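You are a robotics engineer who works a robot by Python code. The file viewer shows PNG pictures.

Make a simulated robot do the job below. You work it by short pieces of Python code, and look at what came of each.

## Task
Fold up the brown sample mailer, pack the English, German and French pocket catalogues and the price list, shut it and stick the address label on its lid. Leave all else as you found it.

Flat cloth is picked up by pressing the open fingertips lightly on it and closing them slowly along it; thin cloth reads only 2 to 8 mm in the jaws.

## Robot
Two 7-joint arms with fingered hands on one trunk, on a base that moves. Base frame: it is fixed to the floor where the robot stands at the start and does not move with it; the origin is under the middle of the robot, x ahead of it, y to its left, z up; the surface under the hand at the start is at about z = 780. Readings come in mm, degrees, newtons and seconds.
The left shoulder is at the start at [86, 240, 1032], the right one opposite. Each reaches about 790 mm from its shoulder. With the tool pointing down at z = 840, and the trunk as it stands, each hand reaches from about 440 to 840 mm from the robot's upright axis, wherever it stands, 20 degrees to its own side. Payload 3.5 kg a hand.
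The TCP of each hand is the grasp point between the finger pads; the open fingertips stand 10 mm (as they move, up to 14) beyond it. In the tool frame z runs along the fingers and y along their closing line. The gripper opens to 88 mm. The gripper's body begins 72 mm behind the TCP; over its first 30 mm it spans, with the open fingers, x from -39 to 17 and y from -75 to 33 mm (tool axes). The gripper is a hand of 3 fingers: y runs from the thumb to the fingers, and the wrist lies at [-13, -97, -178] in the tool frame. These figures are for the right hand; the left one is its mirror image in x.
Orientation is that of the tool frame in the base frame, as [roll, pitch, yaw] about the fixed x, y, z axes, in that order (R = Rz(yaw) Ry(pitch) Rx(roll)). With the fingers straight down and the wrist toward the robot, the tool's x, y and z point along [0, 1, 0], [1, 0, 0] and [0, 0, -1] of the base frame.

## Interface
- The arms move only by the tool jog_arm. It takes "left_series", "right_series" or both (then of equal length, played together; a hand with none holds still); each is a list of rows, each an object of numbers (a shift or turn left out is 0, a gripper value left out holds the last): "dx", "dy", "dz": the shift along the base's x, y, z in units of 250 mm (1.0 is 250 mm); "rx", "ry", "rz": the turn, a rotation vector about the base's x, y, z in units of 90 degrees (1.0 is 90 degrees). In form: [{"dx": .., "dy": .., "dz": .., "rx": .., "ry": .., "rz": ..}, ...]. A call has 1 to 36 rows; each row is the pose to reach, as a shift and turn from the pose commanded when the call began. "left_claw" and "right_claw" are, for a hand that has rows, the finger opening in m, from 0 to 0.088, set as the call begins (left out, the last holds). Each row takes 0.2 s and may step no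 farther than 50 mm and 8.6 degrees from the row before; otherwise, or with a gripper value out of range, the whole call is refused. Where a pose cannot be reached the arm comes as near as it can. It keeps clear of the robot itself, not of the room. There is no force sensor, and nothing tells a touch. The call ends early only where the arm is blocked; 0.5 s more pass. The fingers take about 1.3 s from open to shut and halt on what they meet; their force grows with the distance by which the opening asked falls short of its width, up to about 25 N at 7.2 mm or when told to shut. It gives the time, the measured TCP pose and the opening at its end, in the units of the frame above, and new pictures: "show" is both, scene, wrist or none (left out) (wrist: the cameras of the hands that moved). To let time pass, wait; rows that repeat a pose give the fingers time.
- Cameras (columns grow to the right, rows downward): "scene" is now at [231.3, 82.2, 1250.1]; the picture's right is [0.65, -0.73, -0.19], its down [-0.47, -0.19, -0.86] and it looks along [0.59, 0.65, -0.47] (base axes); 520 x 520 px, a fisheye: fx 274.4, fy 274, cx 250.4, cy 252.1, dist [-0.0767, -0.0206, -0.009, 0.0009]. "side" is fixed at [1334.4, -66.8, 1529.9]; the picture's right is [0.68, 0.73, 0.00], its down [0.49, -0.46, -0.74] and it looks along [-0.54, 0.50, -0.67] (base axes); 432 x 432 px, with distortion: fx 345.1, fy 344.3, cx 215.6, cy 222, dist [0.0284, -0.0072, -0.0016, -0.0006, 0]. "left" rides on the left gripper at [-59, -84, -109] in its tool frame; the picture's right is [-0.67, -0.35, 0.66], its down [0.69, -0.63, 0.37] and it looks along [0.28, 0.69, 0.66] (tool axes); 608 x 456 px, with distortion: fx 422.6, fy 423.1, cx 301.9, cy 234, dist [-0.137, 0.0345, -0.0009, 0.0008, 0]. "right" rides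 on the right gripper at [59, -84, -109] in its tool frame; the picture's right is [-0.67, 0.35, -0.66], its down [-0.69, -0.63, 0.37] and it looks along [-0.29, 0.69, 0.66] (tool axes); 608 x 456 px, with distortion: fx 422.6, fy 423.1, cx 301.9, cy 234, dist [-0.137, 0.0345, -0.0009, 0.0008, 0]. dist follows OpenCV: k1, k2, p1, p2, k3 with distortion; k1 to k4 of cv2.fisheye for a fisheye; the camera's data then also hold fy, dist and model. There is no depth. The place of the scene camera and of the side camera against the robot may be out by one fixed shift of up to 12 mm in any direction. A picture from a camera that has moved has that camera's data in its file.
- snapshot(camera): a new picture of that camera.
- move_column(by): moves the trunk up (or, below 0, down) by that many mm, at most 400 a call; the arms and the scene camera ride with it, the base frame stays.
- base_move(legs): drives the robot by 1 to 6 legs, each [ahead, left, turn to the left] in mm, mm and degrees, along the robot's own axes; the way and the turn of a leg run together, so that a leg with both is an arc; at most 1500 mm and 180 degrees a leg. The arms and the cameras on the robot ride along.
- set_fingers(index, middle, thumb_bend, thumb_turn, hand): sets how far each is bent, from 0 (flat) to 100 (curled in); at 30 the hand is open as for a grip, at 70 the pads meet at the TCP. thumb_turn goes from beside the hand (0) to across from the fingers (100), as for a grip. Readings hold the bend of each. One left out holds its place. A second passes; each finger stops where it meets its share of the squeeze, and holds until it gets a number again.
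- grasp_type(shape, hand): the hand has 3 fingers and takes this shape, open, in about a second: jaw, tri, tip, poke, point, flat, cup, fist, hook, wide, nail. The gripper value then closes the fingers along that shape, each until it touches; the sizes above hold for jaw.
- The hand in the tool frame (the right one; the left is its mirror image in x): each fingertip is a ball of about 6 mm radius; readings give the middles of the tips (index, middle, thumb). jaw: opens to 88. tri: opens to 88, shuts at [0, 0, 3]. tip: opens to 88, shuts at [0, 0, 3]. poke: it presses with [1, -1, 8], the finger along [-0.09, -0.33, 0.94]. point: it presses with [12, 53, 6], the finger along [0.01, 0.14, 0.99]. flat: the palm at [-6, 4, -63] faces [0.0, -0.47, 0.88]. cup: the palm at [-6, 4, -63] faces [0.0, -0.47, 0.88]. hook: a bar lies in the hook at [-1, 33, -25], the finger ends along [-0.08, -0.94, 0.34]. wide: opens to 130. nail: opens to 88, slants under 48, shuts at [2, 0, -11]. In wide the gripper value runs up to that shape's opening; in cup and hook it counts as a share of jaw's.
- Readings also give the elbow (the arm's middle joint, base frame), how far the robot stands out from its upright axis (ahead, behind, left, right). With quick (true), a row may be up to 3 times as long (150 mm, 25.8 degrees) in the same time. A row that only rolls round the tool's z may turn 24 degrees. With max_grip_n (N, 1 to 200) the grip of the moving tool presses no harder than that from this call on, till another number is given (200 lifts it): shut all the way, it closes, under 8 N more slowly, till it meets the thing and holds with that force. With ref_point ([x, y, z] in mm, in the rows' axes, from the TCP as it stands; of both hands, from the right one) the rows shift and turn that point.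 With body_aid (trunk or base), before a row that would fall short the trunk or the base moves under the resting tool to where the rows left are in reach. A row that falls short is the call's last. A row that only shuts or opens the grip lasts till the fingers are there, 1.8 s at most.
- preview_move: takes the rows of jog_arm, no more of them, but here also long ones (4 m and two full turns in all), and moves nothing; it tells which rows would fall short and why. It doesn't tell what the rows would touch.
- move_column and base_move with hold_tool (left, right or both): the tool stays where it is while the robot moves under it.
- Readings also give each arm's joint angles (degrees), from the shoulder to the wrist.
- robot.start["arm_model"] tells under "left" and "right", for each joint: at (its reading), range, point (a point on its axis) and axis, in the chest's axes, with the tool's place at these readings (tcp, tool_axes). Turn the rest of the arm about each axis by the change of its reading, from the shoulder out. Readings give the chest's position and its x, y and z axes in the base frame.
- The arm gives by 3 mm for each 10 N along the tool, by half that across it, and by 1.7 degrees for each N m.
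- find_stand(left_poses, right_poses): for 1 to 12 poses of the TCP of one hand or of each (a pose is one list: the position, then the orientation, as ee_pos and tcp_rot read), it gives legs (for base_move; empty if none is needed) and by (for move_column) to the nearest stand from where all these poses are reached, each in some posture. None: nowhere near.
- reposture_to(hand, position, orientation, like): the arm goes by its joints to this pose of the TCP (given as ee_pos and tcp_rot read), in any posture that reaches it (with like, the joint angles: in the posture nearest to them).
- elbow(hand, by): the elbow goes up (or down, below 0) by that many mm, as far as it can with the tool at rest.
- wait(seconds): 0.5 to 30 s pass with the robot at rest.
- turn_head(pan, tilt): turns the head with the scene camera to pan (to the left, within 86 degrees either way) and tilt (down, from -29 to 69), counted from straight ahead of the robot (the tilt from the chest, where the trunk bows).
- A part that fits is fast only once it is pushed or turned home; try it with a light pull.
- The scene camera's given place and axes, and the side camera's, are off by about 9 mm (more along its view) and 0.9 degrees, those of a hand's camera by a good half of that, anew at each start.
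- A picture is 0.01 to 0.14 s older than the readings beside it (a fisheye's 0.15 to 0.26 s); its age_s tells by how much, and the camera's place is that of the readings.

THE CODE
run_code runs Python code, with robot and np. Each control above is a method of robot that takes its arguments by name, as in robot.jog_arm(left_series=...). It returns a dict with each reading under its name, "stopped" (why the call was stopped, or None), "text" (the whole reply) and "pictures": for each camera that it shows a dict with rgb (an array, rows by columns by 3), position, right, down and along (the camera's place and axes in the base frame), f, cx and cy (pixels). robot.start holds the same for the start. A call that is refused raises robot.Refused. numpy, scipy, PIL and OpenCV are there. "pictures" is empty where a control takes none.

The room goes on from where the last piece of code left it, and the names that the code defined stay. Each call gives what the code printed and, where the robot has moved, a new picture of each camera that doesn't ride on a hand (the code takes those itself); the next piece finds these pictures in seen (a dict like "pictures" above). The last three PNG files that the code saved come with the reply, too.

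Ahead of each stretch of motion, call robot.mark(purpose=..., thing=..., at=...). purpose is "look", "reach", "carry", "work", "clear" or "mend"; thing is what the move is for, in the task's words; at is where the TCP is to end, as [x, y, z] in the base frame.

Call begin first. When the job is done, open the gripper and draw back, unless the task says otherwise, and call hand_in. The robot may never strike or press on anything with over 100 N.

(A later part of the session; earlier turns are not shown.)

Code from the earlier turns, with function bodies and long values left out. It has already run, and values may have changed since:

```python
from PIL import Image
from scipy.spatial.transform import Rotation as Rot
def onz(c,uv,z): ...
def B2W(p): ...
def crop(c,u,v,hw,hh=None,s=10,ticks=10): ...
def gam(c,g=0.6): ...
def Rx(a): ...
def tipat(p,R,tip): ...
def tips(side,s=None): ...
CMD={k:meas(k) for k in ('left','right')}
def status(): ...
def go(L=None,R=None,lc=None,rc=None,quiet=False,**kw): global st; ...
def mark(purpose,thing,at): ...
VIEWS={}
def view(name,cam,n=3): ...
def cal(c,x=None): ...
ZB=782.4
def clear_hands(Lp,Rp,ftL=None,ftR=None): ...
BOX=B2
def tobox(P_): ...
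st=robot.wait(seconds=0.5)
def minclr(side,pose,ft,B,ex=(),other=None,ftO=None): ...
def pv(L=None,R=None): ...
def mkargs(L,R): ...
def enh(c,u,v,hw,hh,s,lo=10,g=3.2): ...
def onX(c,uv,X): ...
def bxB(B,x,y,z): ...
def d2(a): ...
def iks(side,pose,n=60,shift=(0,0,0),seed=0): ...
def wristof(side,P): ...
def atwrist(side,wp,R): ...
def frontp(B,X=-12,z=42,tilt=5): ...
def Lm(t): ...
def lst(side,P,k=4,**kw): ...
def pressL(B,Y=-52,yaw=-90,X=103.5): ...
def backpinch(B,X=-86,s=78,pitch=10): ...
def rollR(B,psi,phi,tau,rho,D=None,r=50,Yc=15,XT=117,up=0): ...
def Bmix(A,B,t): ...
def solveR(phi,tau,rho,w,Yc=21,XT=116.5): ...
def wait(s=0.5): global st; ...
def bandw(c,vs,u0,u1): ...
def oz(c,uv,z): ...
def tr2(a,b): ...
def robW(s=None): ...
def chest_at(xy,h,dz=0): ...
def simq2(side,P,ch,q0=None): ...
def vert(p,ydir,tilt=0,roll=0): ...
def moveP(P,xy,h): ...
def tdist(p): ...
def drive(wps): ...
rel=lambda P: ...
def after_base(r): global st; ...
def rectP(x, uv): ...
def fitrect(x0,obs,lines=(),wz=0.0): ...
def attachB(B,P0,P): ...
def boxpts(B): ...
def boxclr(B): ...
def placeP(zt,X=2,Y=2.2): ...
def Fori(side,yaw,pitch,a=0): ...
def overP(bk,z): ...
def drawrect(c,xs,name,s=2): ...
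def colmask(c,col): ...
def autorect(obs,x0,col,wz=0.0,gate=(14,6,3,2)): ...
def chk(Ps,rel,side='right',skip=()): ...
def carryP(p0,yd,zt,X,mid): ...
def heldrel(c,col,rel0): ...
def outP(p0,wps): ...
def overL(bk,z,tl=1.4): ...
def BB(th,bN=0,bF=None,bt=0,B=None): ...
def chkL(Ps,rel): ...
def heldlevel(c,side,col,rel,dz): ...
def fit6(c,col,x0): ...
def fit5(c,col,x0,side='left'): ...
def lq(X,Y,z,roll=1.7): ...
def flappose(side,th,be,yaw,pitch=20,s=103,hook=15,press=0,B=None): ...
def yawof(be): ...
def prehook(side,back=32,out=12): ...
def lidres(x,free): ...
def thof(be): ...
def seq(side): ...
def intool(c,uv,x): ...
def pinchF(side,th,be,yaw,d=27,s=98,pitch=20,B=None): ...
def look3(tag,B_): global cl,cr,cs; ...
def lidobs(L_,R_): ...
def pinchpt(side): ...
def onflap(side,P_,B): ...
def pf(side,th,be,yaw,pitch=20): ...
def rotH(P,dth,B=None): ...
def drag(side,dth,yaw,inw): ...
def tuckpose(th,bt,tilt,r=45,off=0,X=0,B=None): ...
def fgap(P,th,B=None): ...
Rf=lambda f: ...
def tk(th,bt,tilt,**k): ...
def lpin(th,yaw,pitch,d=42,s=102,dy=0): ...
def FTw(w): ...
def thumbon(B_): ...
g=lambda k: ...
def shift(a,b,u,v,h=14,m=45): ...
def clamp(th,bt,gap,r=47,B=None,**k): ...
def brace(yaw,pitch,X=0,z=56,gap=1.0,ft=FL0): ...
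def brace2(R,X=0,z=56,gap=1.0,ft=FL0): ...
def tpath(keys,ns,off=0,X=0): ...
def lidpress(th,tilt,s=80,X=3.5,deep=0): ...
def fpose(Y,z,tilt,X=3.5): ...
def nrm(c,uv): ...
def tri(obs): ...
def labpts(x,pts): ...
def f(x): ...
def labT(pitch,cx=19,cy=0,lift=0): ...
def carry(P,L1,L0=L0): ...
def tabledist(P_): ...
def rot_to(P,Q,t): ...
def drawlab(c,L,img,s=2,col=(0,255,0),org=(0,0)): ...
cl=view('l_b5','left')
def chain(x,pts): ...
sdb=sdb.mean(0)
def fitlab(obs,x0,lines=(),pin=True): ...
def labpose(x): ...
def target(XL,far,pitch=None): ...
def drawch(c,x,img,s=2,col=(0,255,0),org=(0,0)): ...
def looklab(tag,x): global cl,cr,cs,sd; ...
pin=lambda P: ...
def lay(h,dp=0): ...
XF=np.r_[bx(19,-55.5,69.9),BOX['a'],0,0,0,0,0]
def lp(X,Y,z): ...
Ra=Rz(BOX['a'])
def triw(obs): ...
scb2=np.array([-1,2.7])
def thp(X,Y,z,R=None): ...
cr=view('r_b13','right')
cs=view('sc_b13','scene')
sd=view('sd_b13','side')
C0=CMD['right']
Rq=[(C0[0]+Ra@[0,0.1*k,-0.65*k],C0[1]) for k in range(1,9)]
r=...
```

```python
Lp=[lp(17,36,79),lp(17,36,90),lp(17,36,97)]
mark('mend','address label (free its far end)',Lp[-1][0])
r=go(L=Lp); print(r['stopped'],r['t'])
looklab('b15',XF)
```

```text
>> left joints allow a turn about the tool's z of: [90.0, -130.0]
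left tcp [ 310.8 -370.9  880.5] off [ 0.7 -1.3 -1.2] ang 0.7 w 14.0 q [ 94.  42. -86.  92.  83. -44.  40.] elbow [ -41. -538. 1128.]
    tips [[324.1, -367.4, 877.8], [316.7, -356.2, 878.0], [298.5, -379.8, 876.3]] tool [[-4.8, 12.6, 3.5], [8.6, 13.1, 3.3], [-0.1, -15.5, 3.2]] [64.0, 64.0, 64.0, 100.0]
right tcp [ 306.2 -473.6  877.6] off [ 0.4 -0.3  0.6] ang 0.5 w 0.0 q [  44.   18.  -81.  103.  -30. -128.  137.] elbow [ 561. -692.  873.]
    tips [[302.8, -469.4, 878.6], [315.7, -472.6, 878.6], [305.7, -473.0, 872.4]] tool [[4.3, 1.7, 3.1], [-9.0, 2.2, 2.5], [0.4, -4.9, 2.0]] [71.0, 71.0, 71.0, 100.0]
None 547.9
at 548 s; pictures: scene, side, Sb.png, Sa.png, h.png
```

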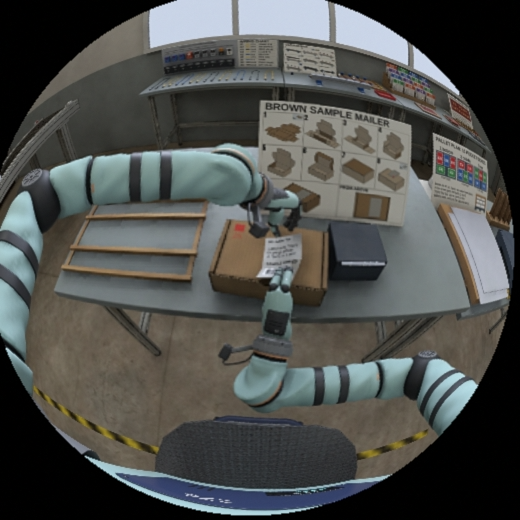

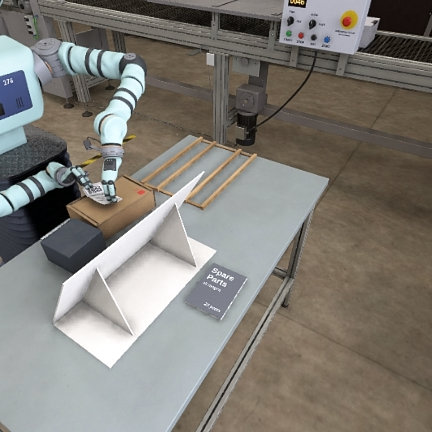

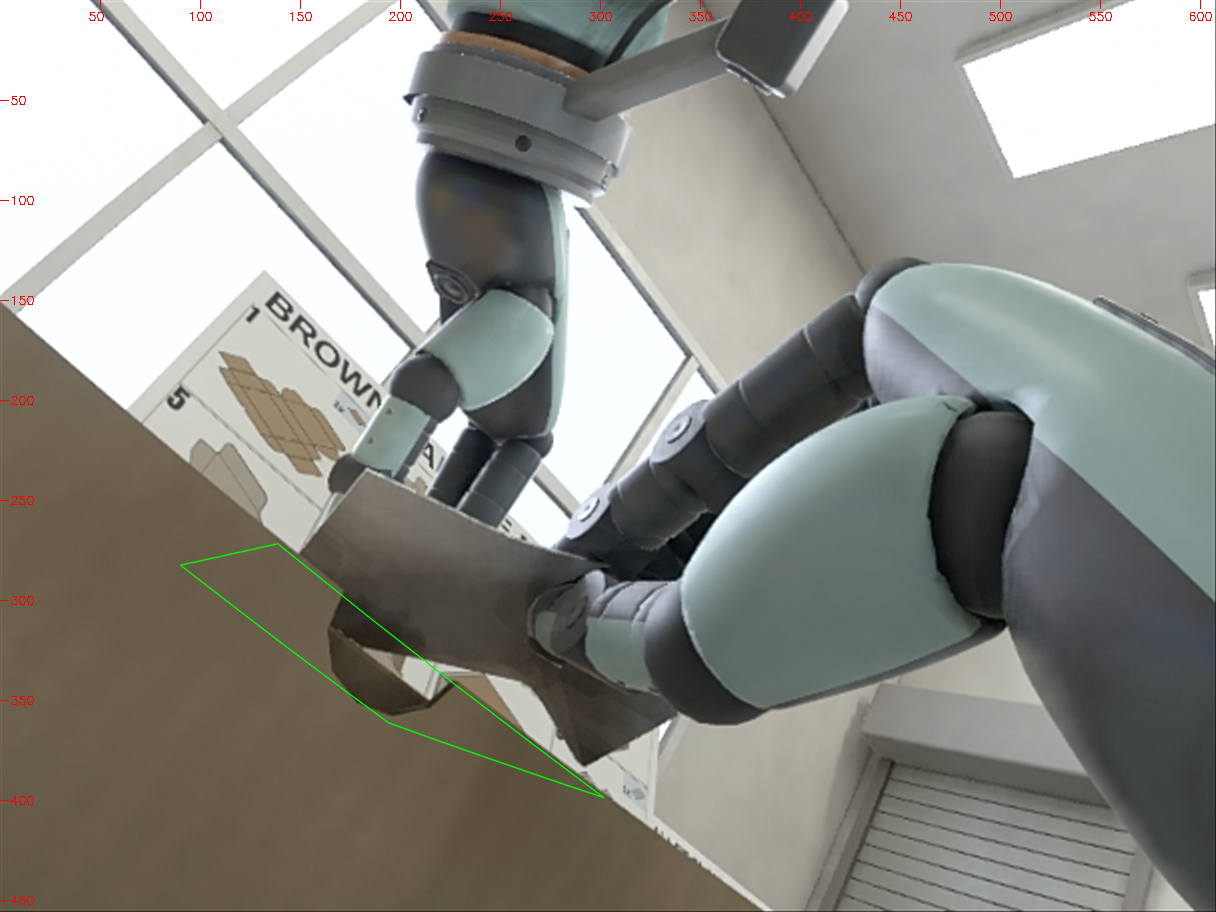

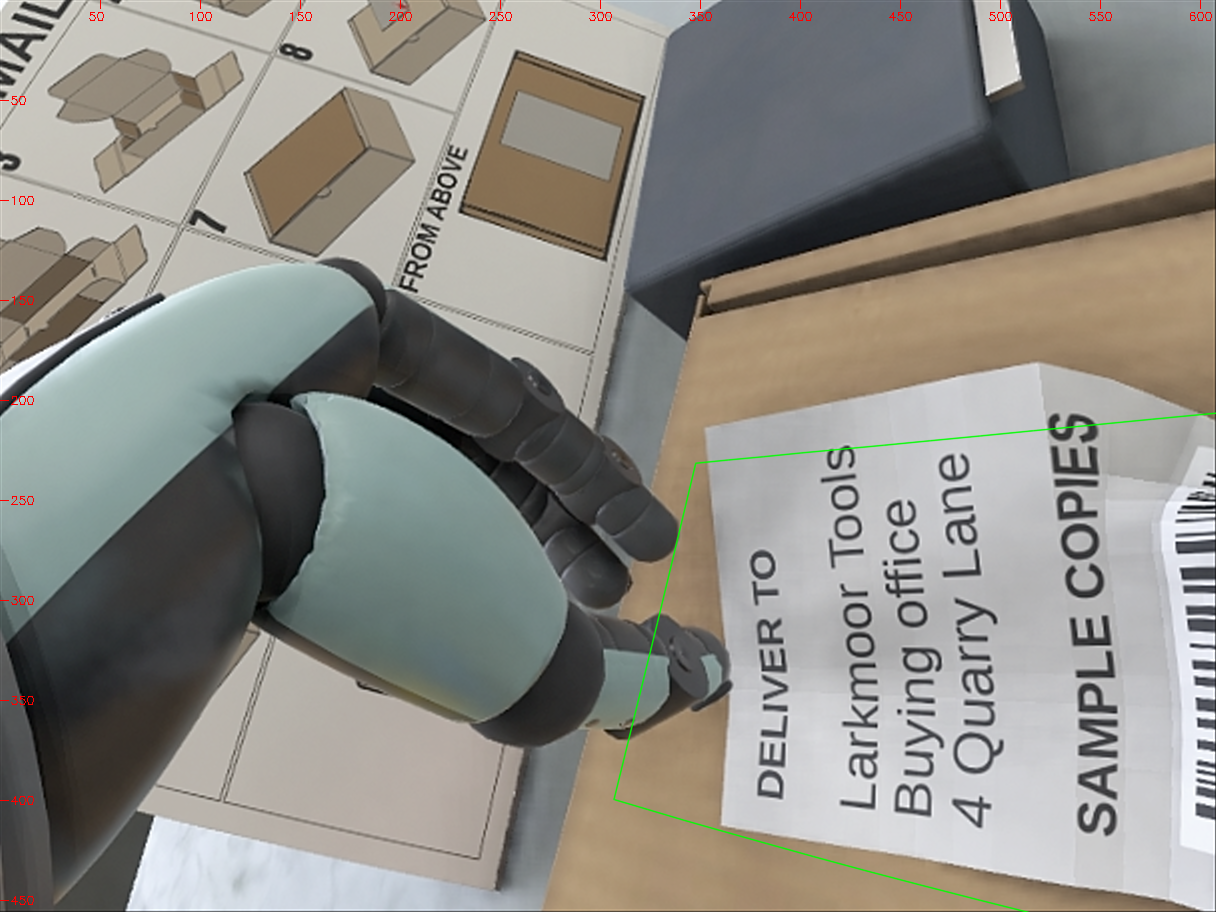

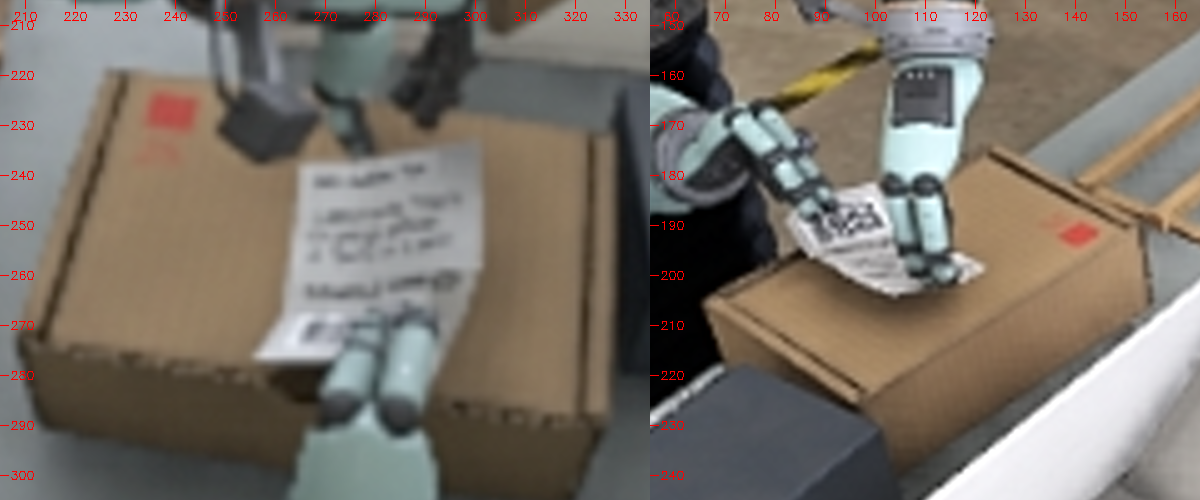

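```python
Image.fromarray(np.hstack([crop(gam(cs,0.8),280,258,30,30,10,10),crop(sd,100,192,30,30,10,10)])).save('h.png')
Image.fromarray(crop(gam(cr,0.5),245,305,115,90,5,20)).save('Sb.png')
```

```text
at 548 s; pictures: h.png, Sb.png
```

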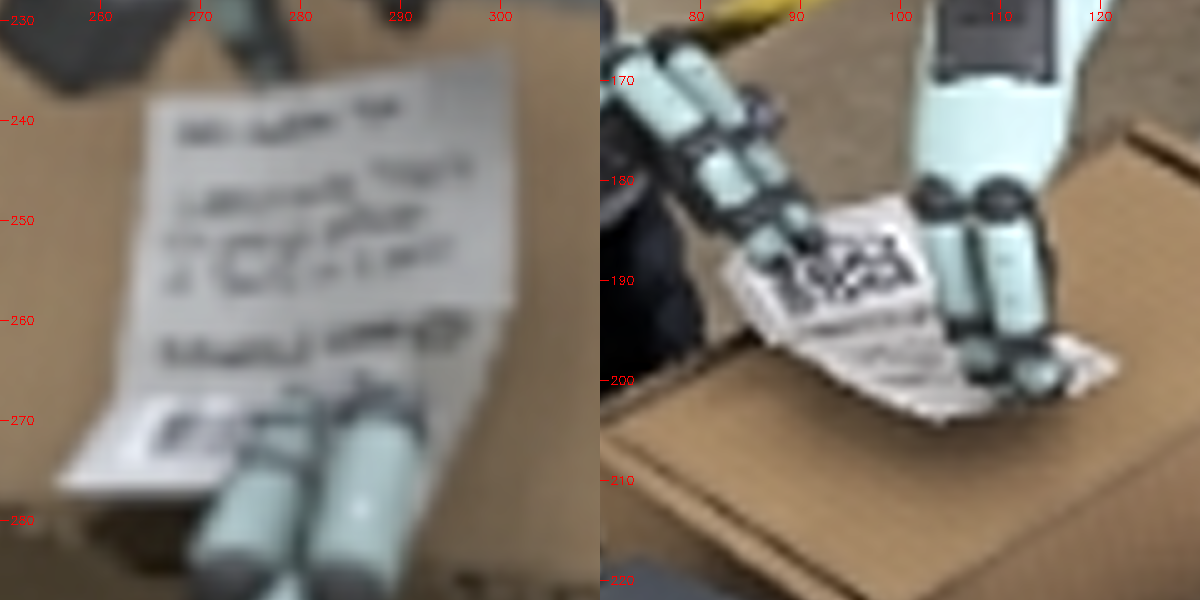

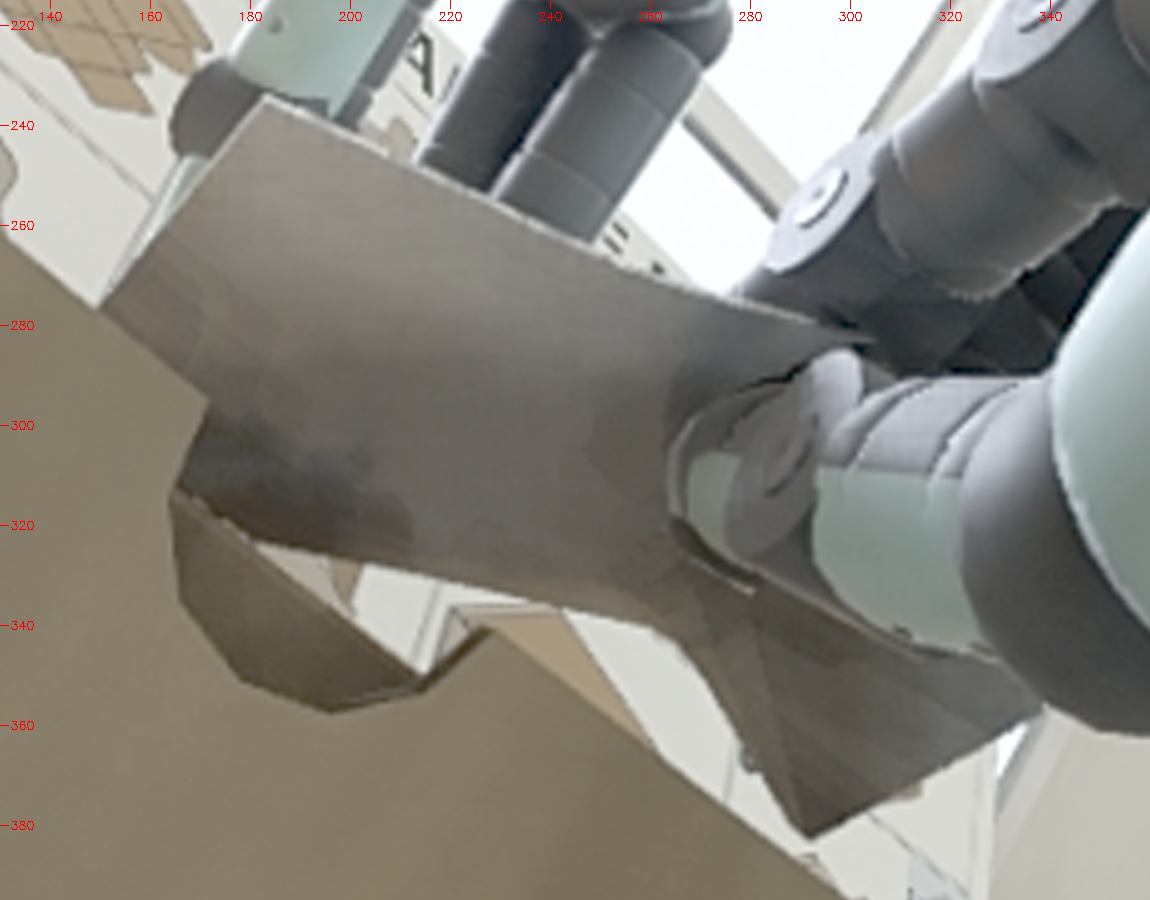

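```python
print('far right',triw([(cl,(353,214),0.3),(sd,np.array((103.5,204.7))-sdb,1),(cs,np.array((300.8,233))-scb2,0.7)]))
print('far left',triw([(cl,(361,412),0.3),(sd,np.array((122,198.7))-sdb,1),(cs,np.array((264.7,238))-scb2,0.7)]))
print('near left',triw([(cr,(183,234),0.3),(sd,np.array((99.7,181.3))-sdb,1),(cs,np.array((255.3,277))-scb2,0.7)]))
print('kink right',triw([(cl,(519,181),0.3),(cs,np.array((301.7,258))-scb2,0.7)]))
print('near right?',triw([(cr,(292,382),0.3),(sd,np.array((86.5,196.5))-sdb,1)]),triw([(cr,(338,357),0.3),(sd,np.array((82,188.5))-sdb,1)]))
print(tobox(tips('right')).round(1),tobox(tips('left')).round(1))
```

```text
far right (array([53.6, 39.6, 89.8]), array([-0.3,  0.3, -0.9,  0.2, -0.1,  0.3]))
far left (array([-18.3,  34. ,  65.6]), array([-0.2,  0.2, -0.3,  0.1,  0.3,  0.2]))
near left (array([-19.3, -74.5,  82.3]), array([-0.3, -0.2, -0.8,  0.2,  0.4, -0.1]))
kink right (array([ 59. , -24.2,  88.6]), array([-0.2, -0.2, -0.5,  0.6]))
near right? (array([ 50.1, -53.8,  72.8]), array([-0.4, -0.1, -0.9,  0. ])) (array([ 36.8, -89.6,  79.7]), array([-0.1, -0. , -0.4, -0.1]))
[[ 24.1 -62.4  96.2]
 [ 37.4 -63.5  96.2]
 [ 27.5 -65.5  90. ]] [[29.4 41.7 95.4]
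 [20.3 51.6 95.6]
 [ 6.  25.4 93.9]]
at 548 s; pictures: none, as the robot has not moved
```

```python
C0=CMD['right']; ft=np.array(st['right_fingertips']); pt=(ft[:2].mean(0)+ft[2])/2; p0=C0[0]+C0[1]@pt
ax=Ra@np.array([0,np.cos(np.radians(12)),-np.sin(np.radians(12))])
def rp(dx,dy,dz,roll,dp=0):
    R=Ra@Rx(-dp)@Ra.T@Rot.from_rotvec(np.radians(roll)*ax).as_matrix()@C0[1]; return tipat(p0+Ra@[dx,dy,dz],R,pt)
Rp=[rp(0,0.5,2,3),rp(0,2,5,7),rp(0,6,7,11),rp(0,12,7,12)]
Lp=[lp(17,36+k,97+z) for k,z in ((0,3),(0,7),(0,10),(0,10))]
for P,Q in zip(Rp,Lp): print(minclr('right',P,ft,BOX),clear_hands([Q],[P]))
print(pv(L=Lp,R=Rp))
mark('mend','address label (carry it back to its place)',rp(0,24.5,3,12)[0])
r=go(L=Lp,R=Rp); print(r['stopped'],r['t'])
looklab('b16',XF)
Image.fromarray(np.hstack([crop(gam(cs,0.8),280,252,30,30,10,10),crop(sd,104,192,30,30,10,10)])).save('h.png')
```

```text
(14.1, 'front:t3') [65.]
(16.7, 'front:t3') [66.]
(18.1, 'front:t3') [65.]
(18.0, 'front:t3') [63.]
every row is in reach
  >> left joints allow a turn about the tool's z of: [90.0, -130.0]
  >> right joints allow a turn about the tool's z of: [40.0, -180.0]
left tcp [ 311.2 -371.   891.3] off [ 1.1 -1.4 -0.4] ang 0.6 w 13.9 q [ 95.  42. -86.  92.  85. -45.  40.] elbow [ -38. -538. 1130.]
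    tips [[324.4, -367.5, 888.7], [317.0, -356.3, 888.9], [299.8, -378.8, 888.2]] tool [[-4.8, 12.6, 3.5], [8.6, 13.1, 3.3], [0.3, -14.0, 2.2]] [64.0, 64.0, 64.0, 100.0]
right tcp [ 307.6 -460.8  883.5] off [-0.5  0.7 -0.7] ang 0.3 w 0.0 q [  41.   15.  -74.  100.  -32. -128.  145.] elbow [ 543. -703.  861.]
    tips [[304.6, -456.4, 885.2], [317.1, -460.1, 882.5], [306.0, -459.9, 878.5]] tool [[4.3, 1.7, 3.1], [-9.0, 2.2, 2.5], [0.4, -4.9, 2.0]] [71.0, 71.0, 71.0, 100.0]
None 549.7
at 550 s; pictures: scene, side, Sb.png, Sa.png, h.png
```

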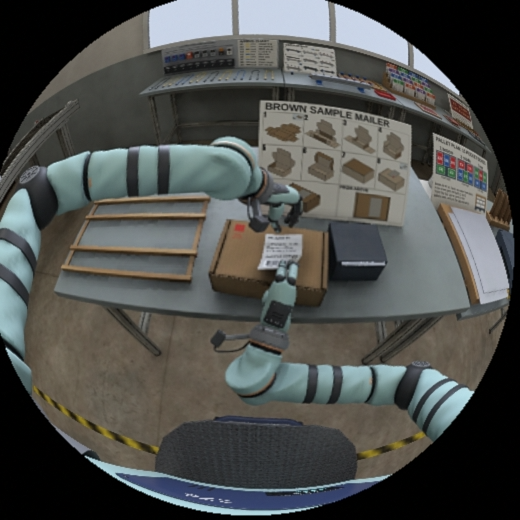

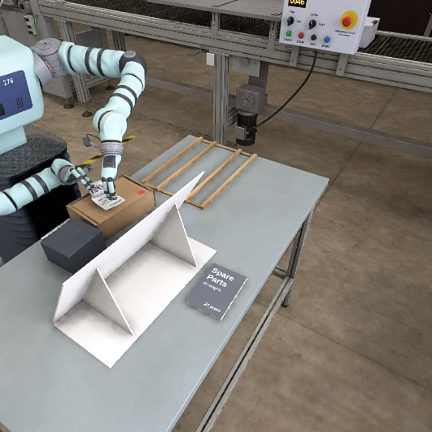

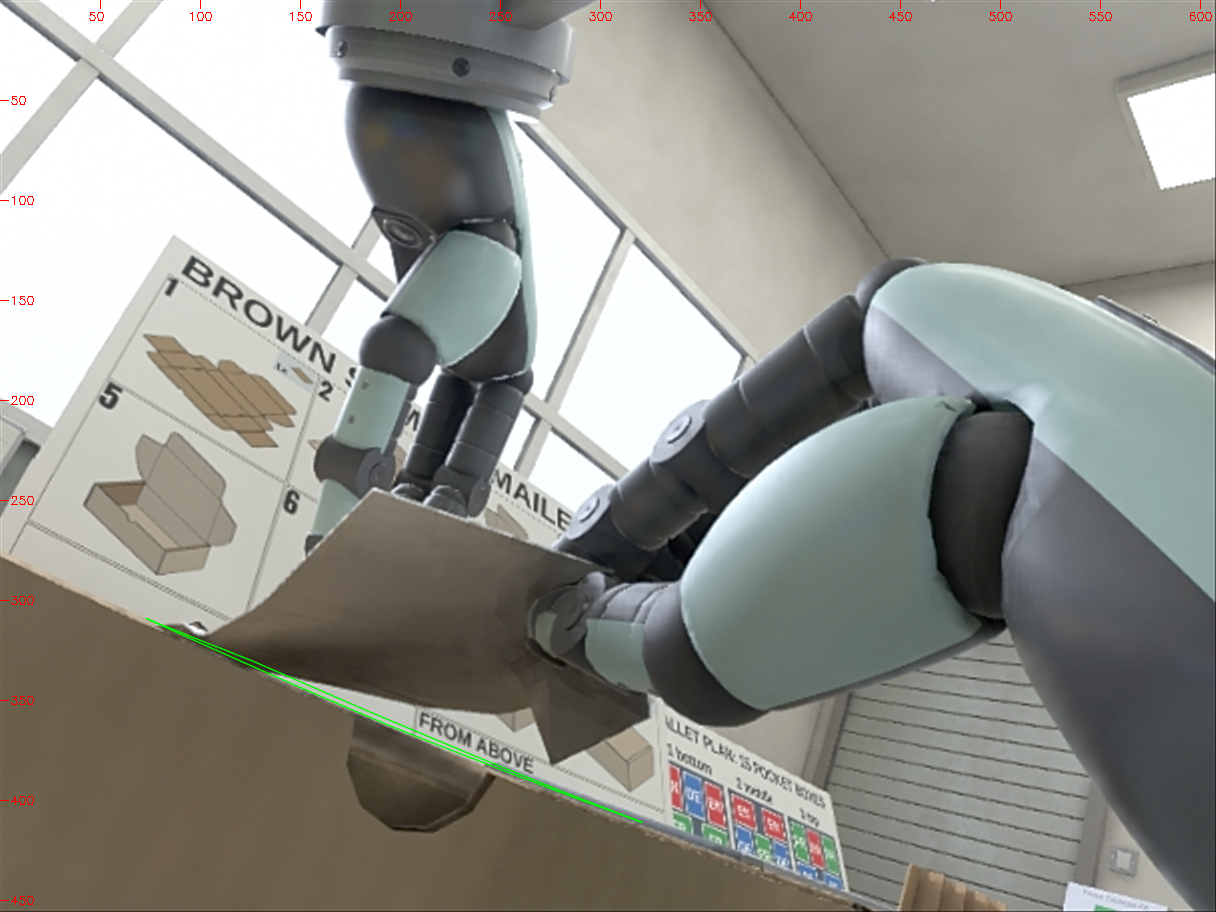

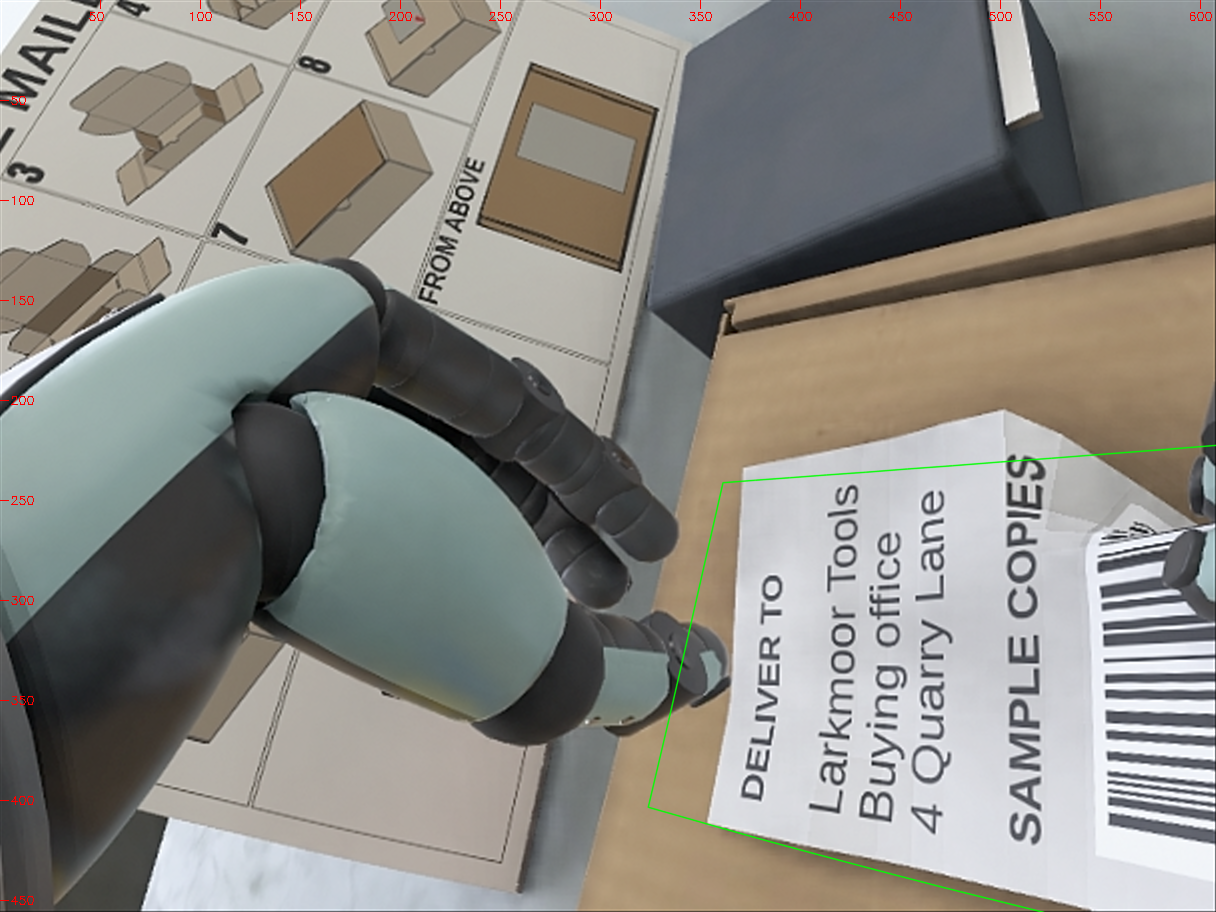

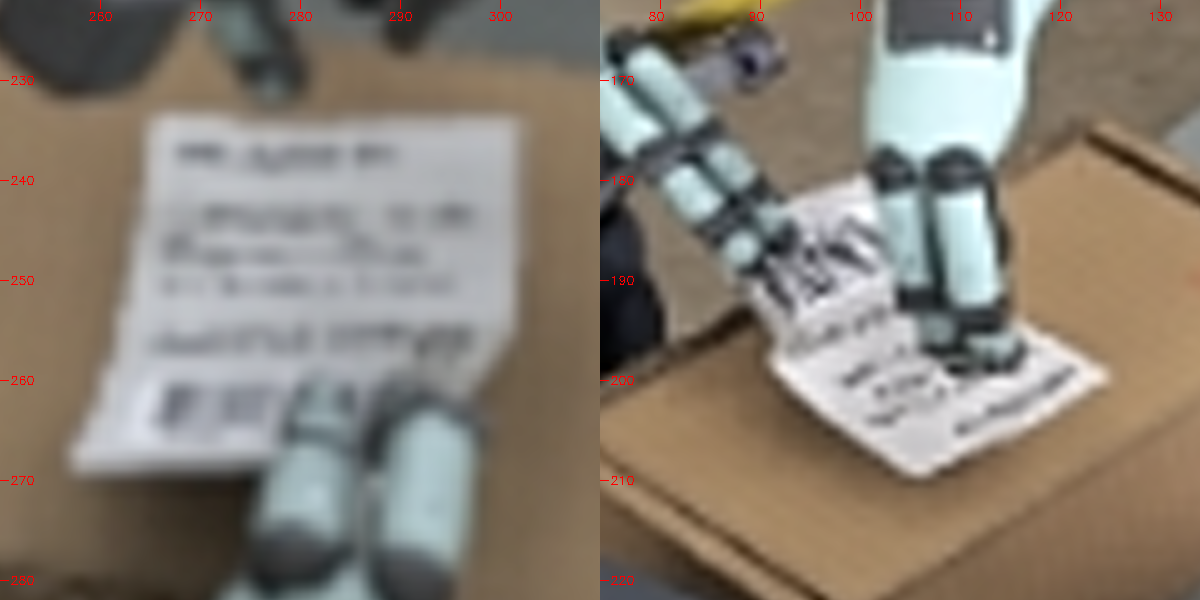

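```python
print('far right',triw([(cl,(371.5,233),0.3),(sd,np.array((105.5,210))-sdb,1),(cs,np.array((302,233.5))-scb2,0.7)]))
print('far left',triw([(cl,(353.5,412),0.3),(sd,np.array((125,199.5))-sdb,1),(cs,np.array((265,233.5))-scb2,0.7)]))
print('kink right',triw([(cl,(502,204),0.3),(sd,np.array((91,198.5))-sdb,1),(cs,np.array((301.7,255))-scb2,0.7)]))
print('near left',triw([(cr,(186,243.5),0.3),(cs,np.array((257,269))-scb2,0.7)]))
for c,uv in ((VIEWS['l_b9'],(332.5,401)),(VIEWS['l_b12'],(332.5,401)),(VIEWS['l_b14'],(333,402)),(VIEWS['l_b15'],(361,412)),(cl,(353.5,412))): print(tobox(B2W(onz(cal(c),np.array(uv,float),ZB+68.8))).round(1))
for c,uv in ((VIEWS['l_b9'],(327,122)),(VIEWS['l_b15'],(351,139)),(cl,(362,150))): print('wall corner',tobox(B2W(onz(cal(c),np.array(uv,float),ZB+69.5))).round(1))
print(tobox(tips('right')).round(1))
Image.fromarray(crop(gam(cr,0.5),190,320,130,80,4,20)).save('Sb.png')
```

```text
far right (array([57.1, 48.9, 76.6]), array([-0.6,  0.3, -0.9,  0.2, -0.2,  0.8]))
far left (array([-19.7,  45.3,  66.4]), array([-0.4,  0.3, -0.6,  0.3,  0.2,  0.4]))
kink right (array([ 57.9, -15.2,  88.4]), array([-0.3,  0.1, -1. ,  0.2, -0.6,  0.2]))
near left (array([-18. , -66.9,  96.9]), array([-0.1, -0.1,  0.2,  0.1]))
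[-15.6  31.3  68.8]
[-15.   30.7  68.8]
[-15.5  30.3  68.8]
[-17.9  31.4  68.8]
[-19.1  43.   68.8]
wall corner [110.9  73.   69.5]
wall corner [112.3  71.8  69.5]
wall corner [112.6  72.4  69.5]
[[ 24.  -49.3 102.8]
 [ 36.9 -51.  100.1]
 [ 25.9 -52.6  96.1]]
at 550 s; pictures: Sb.png
```

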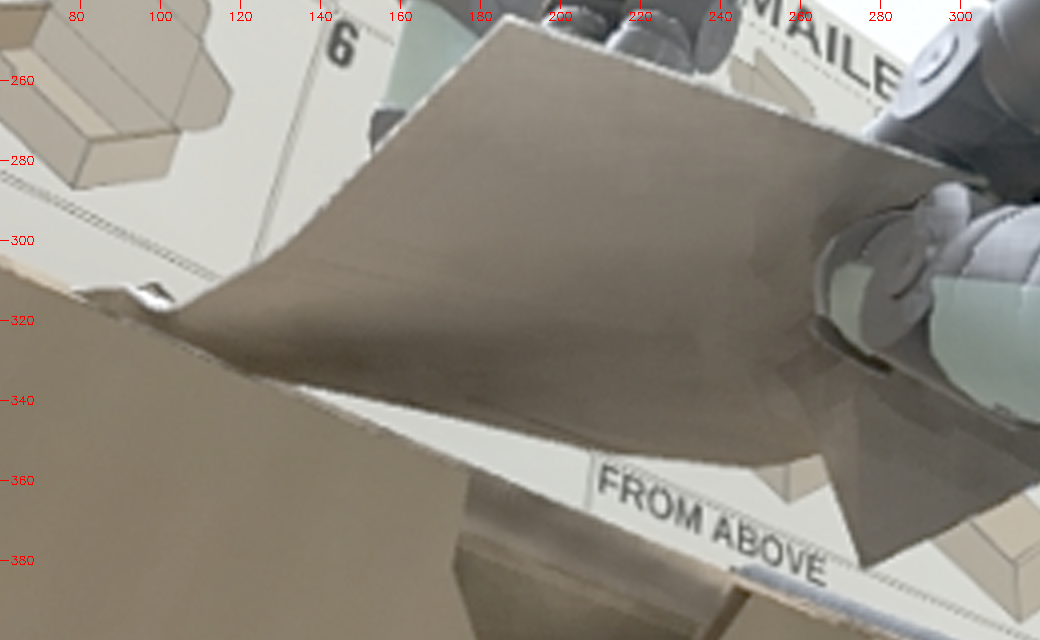

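```python
offL=np.array([1.2,-1.2,-0.2]); RLp=vert([0,0,0],45+BOX['a'],1.0)[1]
Rp=[rp(0,17,6,13),rp(0,22,4.5,14),rp(0,24.3,3.5,14)]+[rp(0,24.3,3,14)]*4
Lp=[lp(17,37,106),lp(17,37,102),lp(17,37,94),lp(17,37,86),lp(17,37,79),lp(17,37,75),lp(17,37,74)]
for P,Q in zip(Rp,Lp): print(minclr('right',P,ft,BOX),clear_hands([Q],[P]))
mark('mend','address label (lay it on its place and pin it)',Rp[-1][0])
r=go(L=Lp,R=Rp); print(r['stopped'],r['t'],tobox(tips('left')).round(1),tobox(tips('right')).round(1))
looklab('b17',XF)
Image.fromarray(np.hstack([crop(gam(cs,0.8),280,252,30,30,10,10),crop(sd,106,194,30,30,10,10)])).save('h.png')
```

```text
(17.7, 'front:t3') [60.]
(15.8, 'front:t2') [55.]
(14.3, 'front:t2') [51.]
(13.8, 'front:t2') [48.]
(13.8, 'front:t2') [43.]
(13.8, 'front:t2') [40.]
(13.8, 'front:t2') [39.]
  >> left joints allow a turn about the tool's z of: [80.0, -130.0]
  >> right joints allow a turn about the tool's z of: [40.0, -180.0]
left tcp [ 310.8 -370.8  861.3] off [ 0.9 -1.9  1.9] ang 0.5 w 15.0 q [ 93.  40. -88.  88.  85. -44.  37.] elbow [ -28. -539. 1122.]
    tips [[323.1, -368.4, 858.5], [316.5, -356.1, 858.2], [299.2, -379.0, 858.9]] tool [[-5.3, 11.3, 3.1], [8.6, 13.1, 3.3], [0.1, -14.2, 2.1]] [67.0, 64.0, 63.0, 100.0]
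right tcp [ 310.3 -450.2  880.8] off [ 0.3 -0.9  0.6] ang 0.1 w 0.0 q [  42.   14.  -73.   97.  -31. -127.  148.] elbow [ 541. -701.  865.]
    tips [[301.9, -444.5, 883.8], [318.5, -451.2, 876.7], [308.0, -449.3, 876.6]] tool [[10.1, 1.1, 3.1], [-9.0, -1.1, 1.6], [1.2, -4.4, 1.7]] [70.0, 72.0, 71.0, 100.0]
None 551.6 [[28.6 40.5 76.1]
 [20.1 51.6 75.8]
 [ 6.6 26.4 76.5]] [[ 19.4 -38.  101.4]
 [ 36.9 -42.   94.3]
 [ 26.2 -41.7  94.2]]
at 552 s; pictures: scene, side, Sb.png, Sa.png, h.png
```

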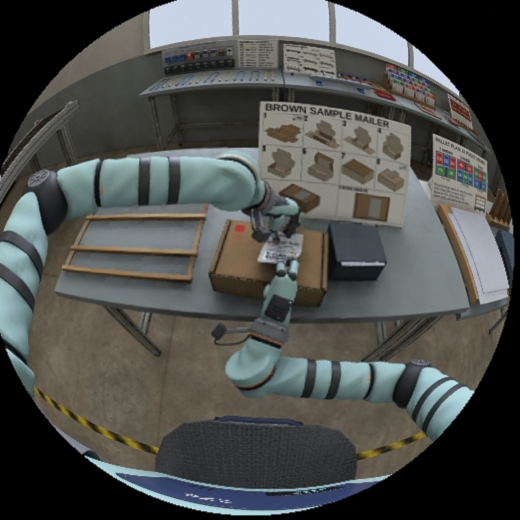

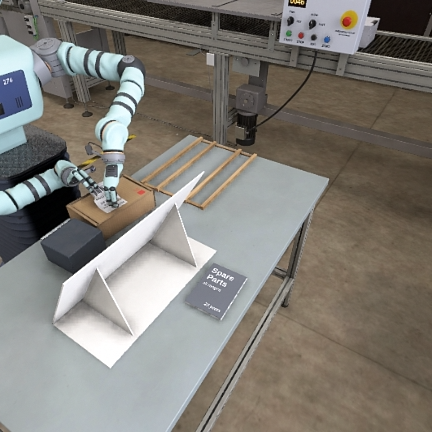

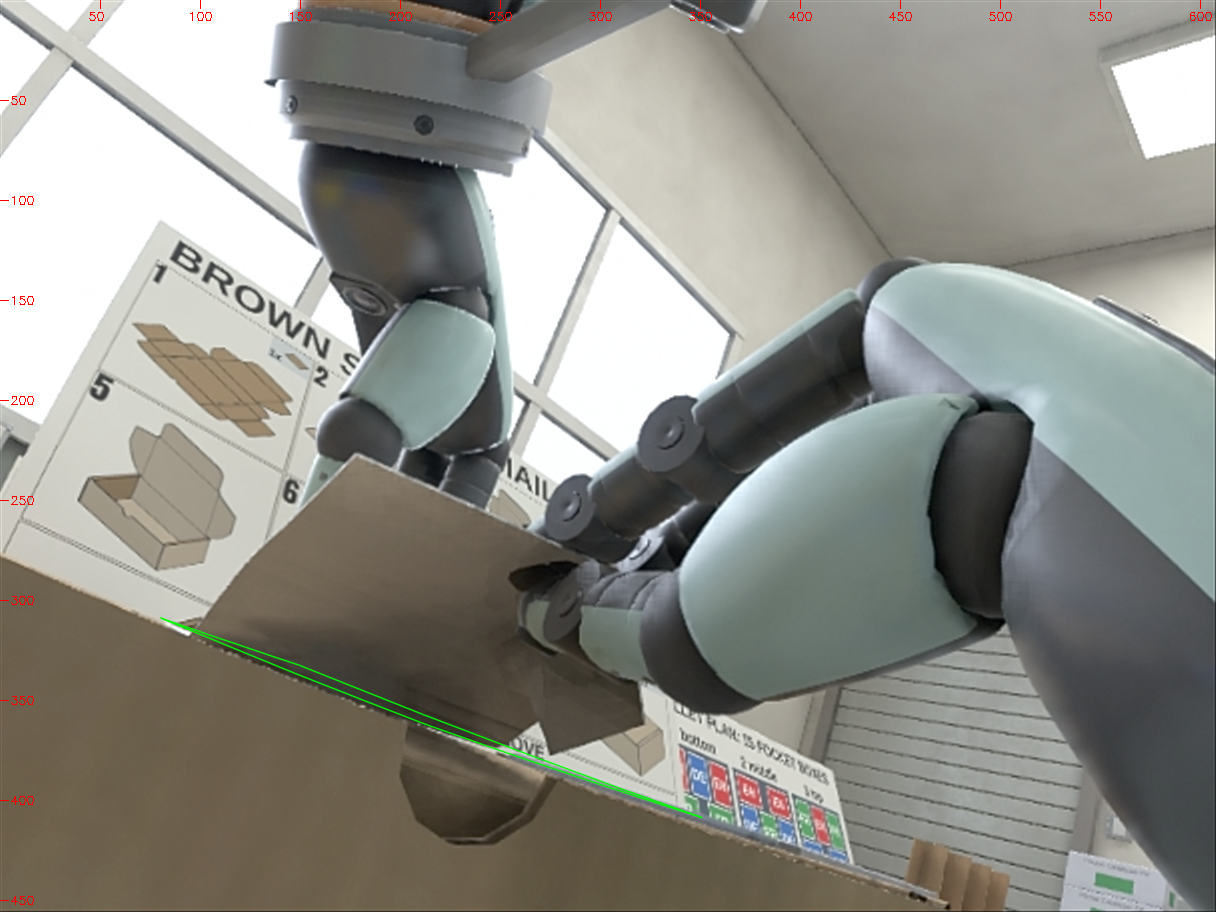

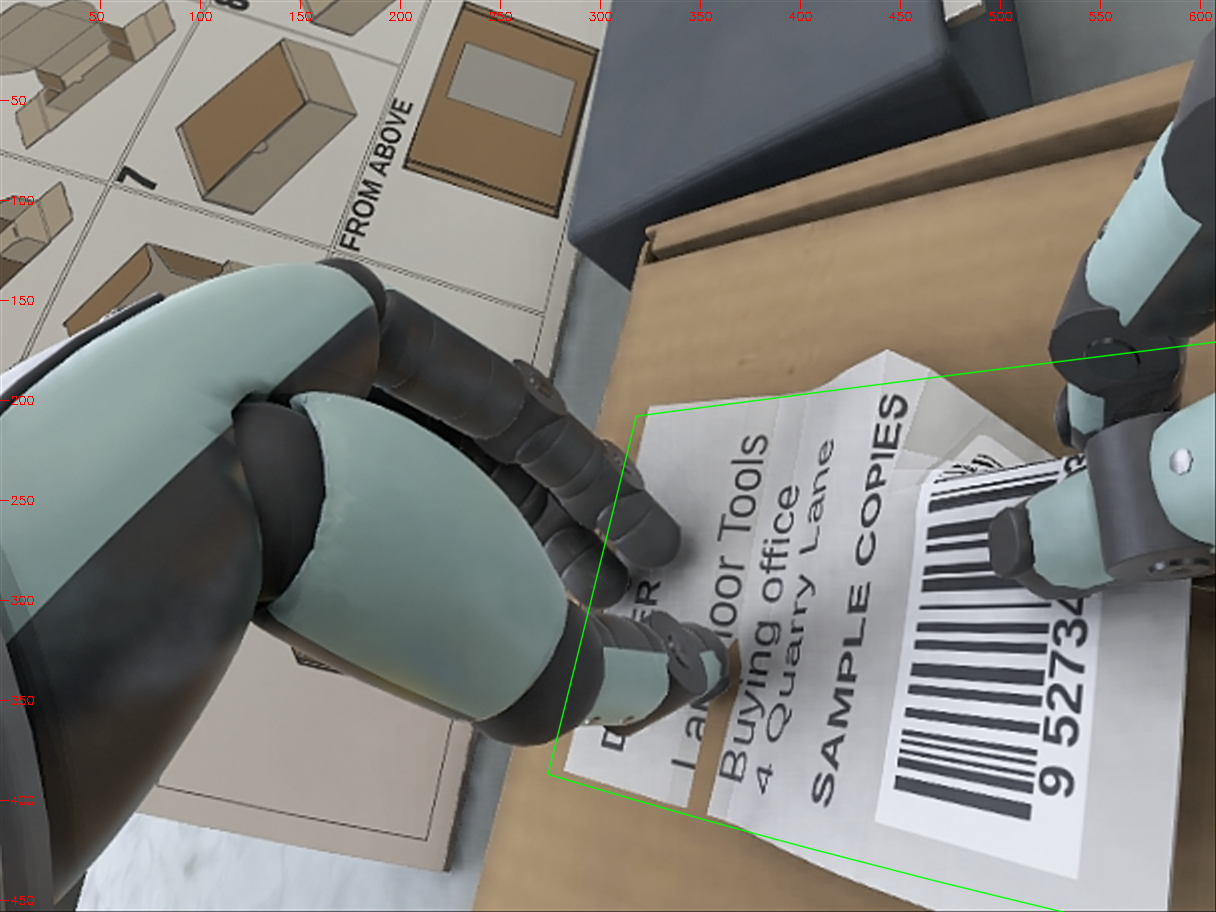

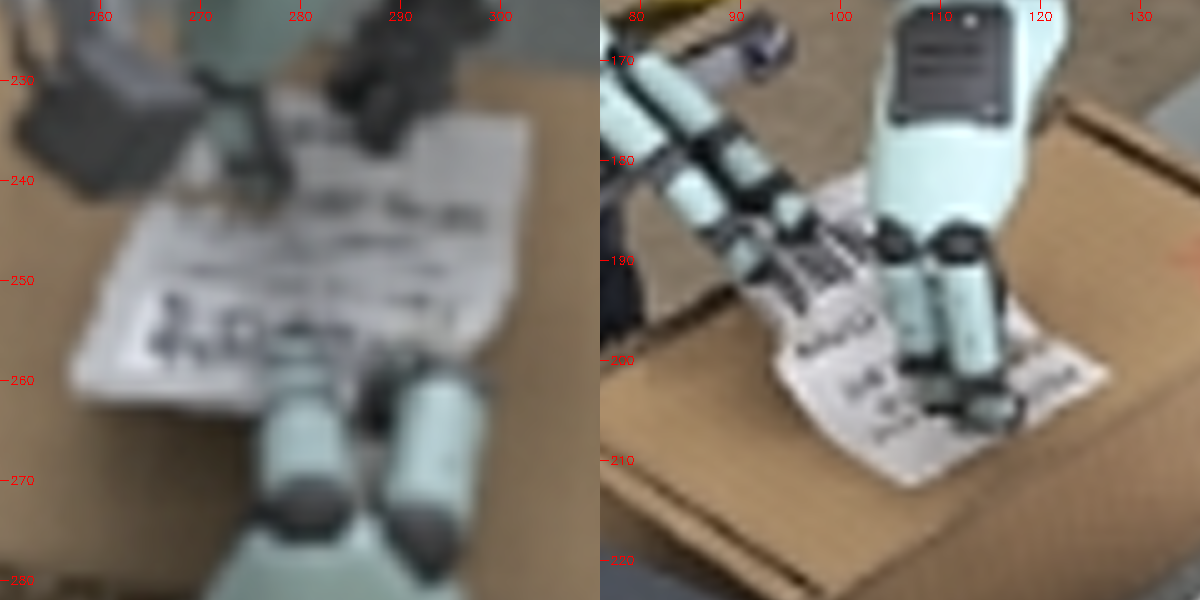

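```python
t0=st['t']; mark('clear','address label',CMD['right'][0])
r=go(R=[CMD['right']],rc=28,max_grip_n=22); print(r['stopped'],r['t']-t0,tobox(tips('right')).round(1))
looklab('b18',XF)
Image.fromarray(np.hstack([crop(gam(cs,0.8),280,252,30,30,10,10),crop(sd,106,194,30,30,10,10)])).save('h.png')
```

```text
>> right joints allow a turn about the tool's z of: [40.0, -180.0]
left tcp [ 311.  -370.3  861.2] off [ 1.1 -1.4  1.8] ang 0.5 w 15.0 q [ 93.  40. -88.  88.  85. -44.  38.] elbow [ -28. -539. 1122.]
    tips [[326.5, -365.7, 857.7], [315.5, -354.7, 858.1], [299.5, -378.5, 858.8]] tool [[-5.3, 15.2, 3.8], [10.1, 12.7, 3.3], [0.1, -14.2, 2.1]] [62.0, 64.0, 63.0, 100.0]
right tcp [ 310.1 -449.6  881.3] off [ 0.  -0.3  1.1] ang 0.1 w 27.0 q [  42.   14.  -73.   98.  -30. -127.  148.] elbow [ 541. -701.  865.]
    tips [[313.3, -439.8, 898.7], [326.0, -445.0, 895.4], [303.9, -451.3, 861.4]] tool [[4.5, 19.2, 4.6], [-9.5, 19.3, 2.8], [-0.4, -20.6, 3.3]] [57.0, 58.0, 58.0, 100.0]
None 1.6999999999999318 [[ 29.9 -31.6 116.3]
 [ 43.2 -34.7 113. ]
 [ 22.5 -44.3  79. ]]
at 553 s; pictures: scene, side, Sb.png, Sa.png, h.png
```

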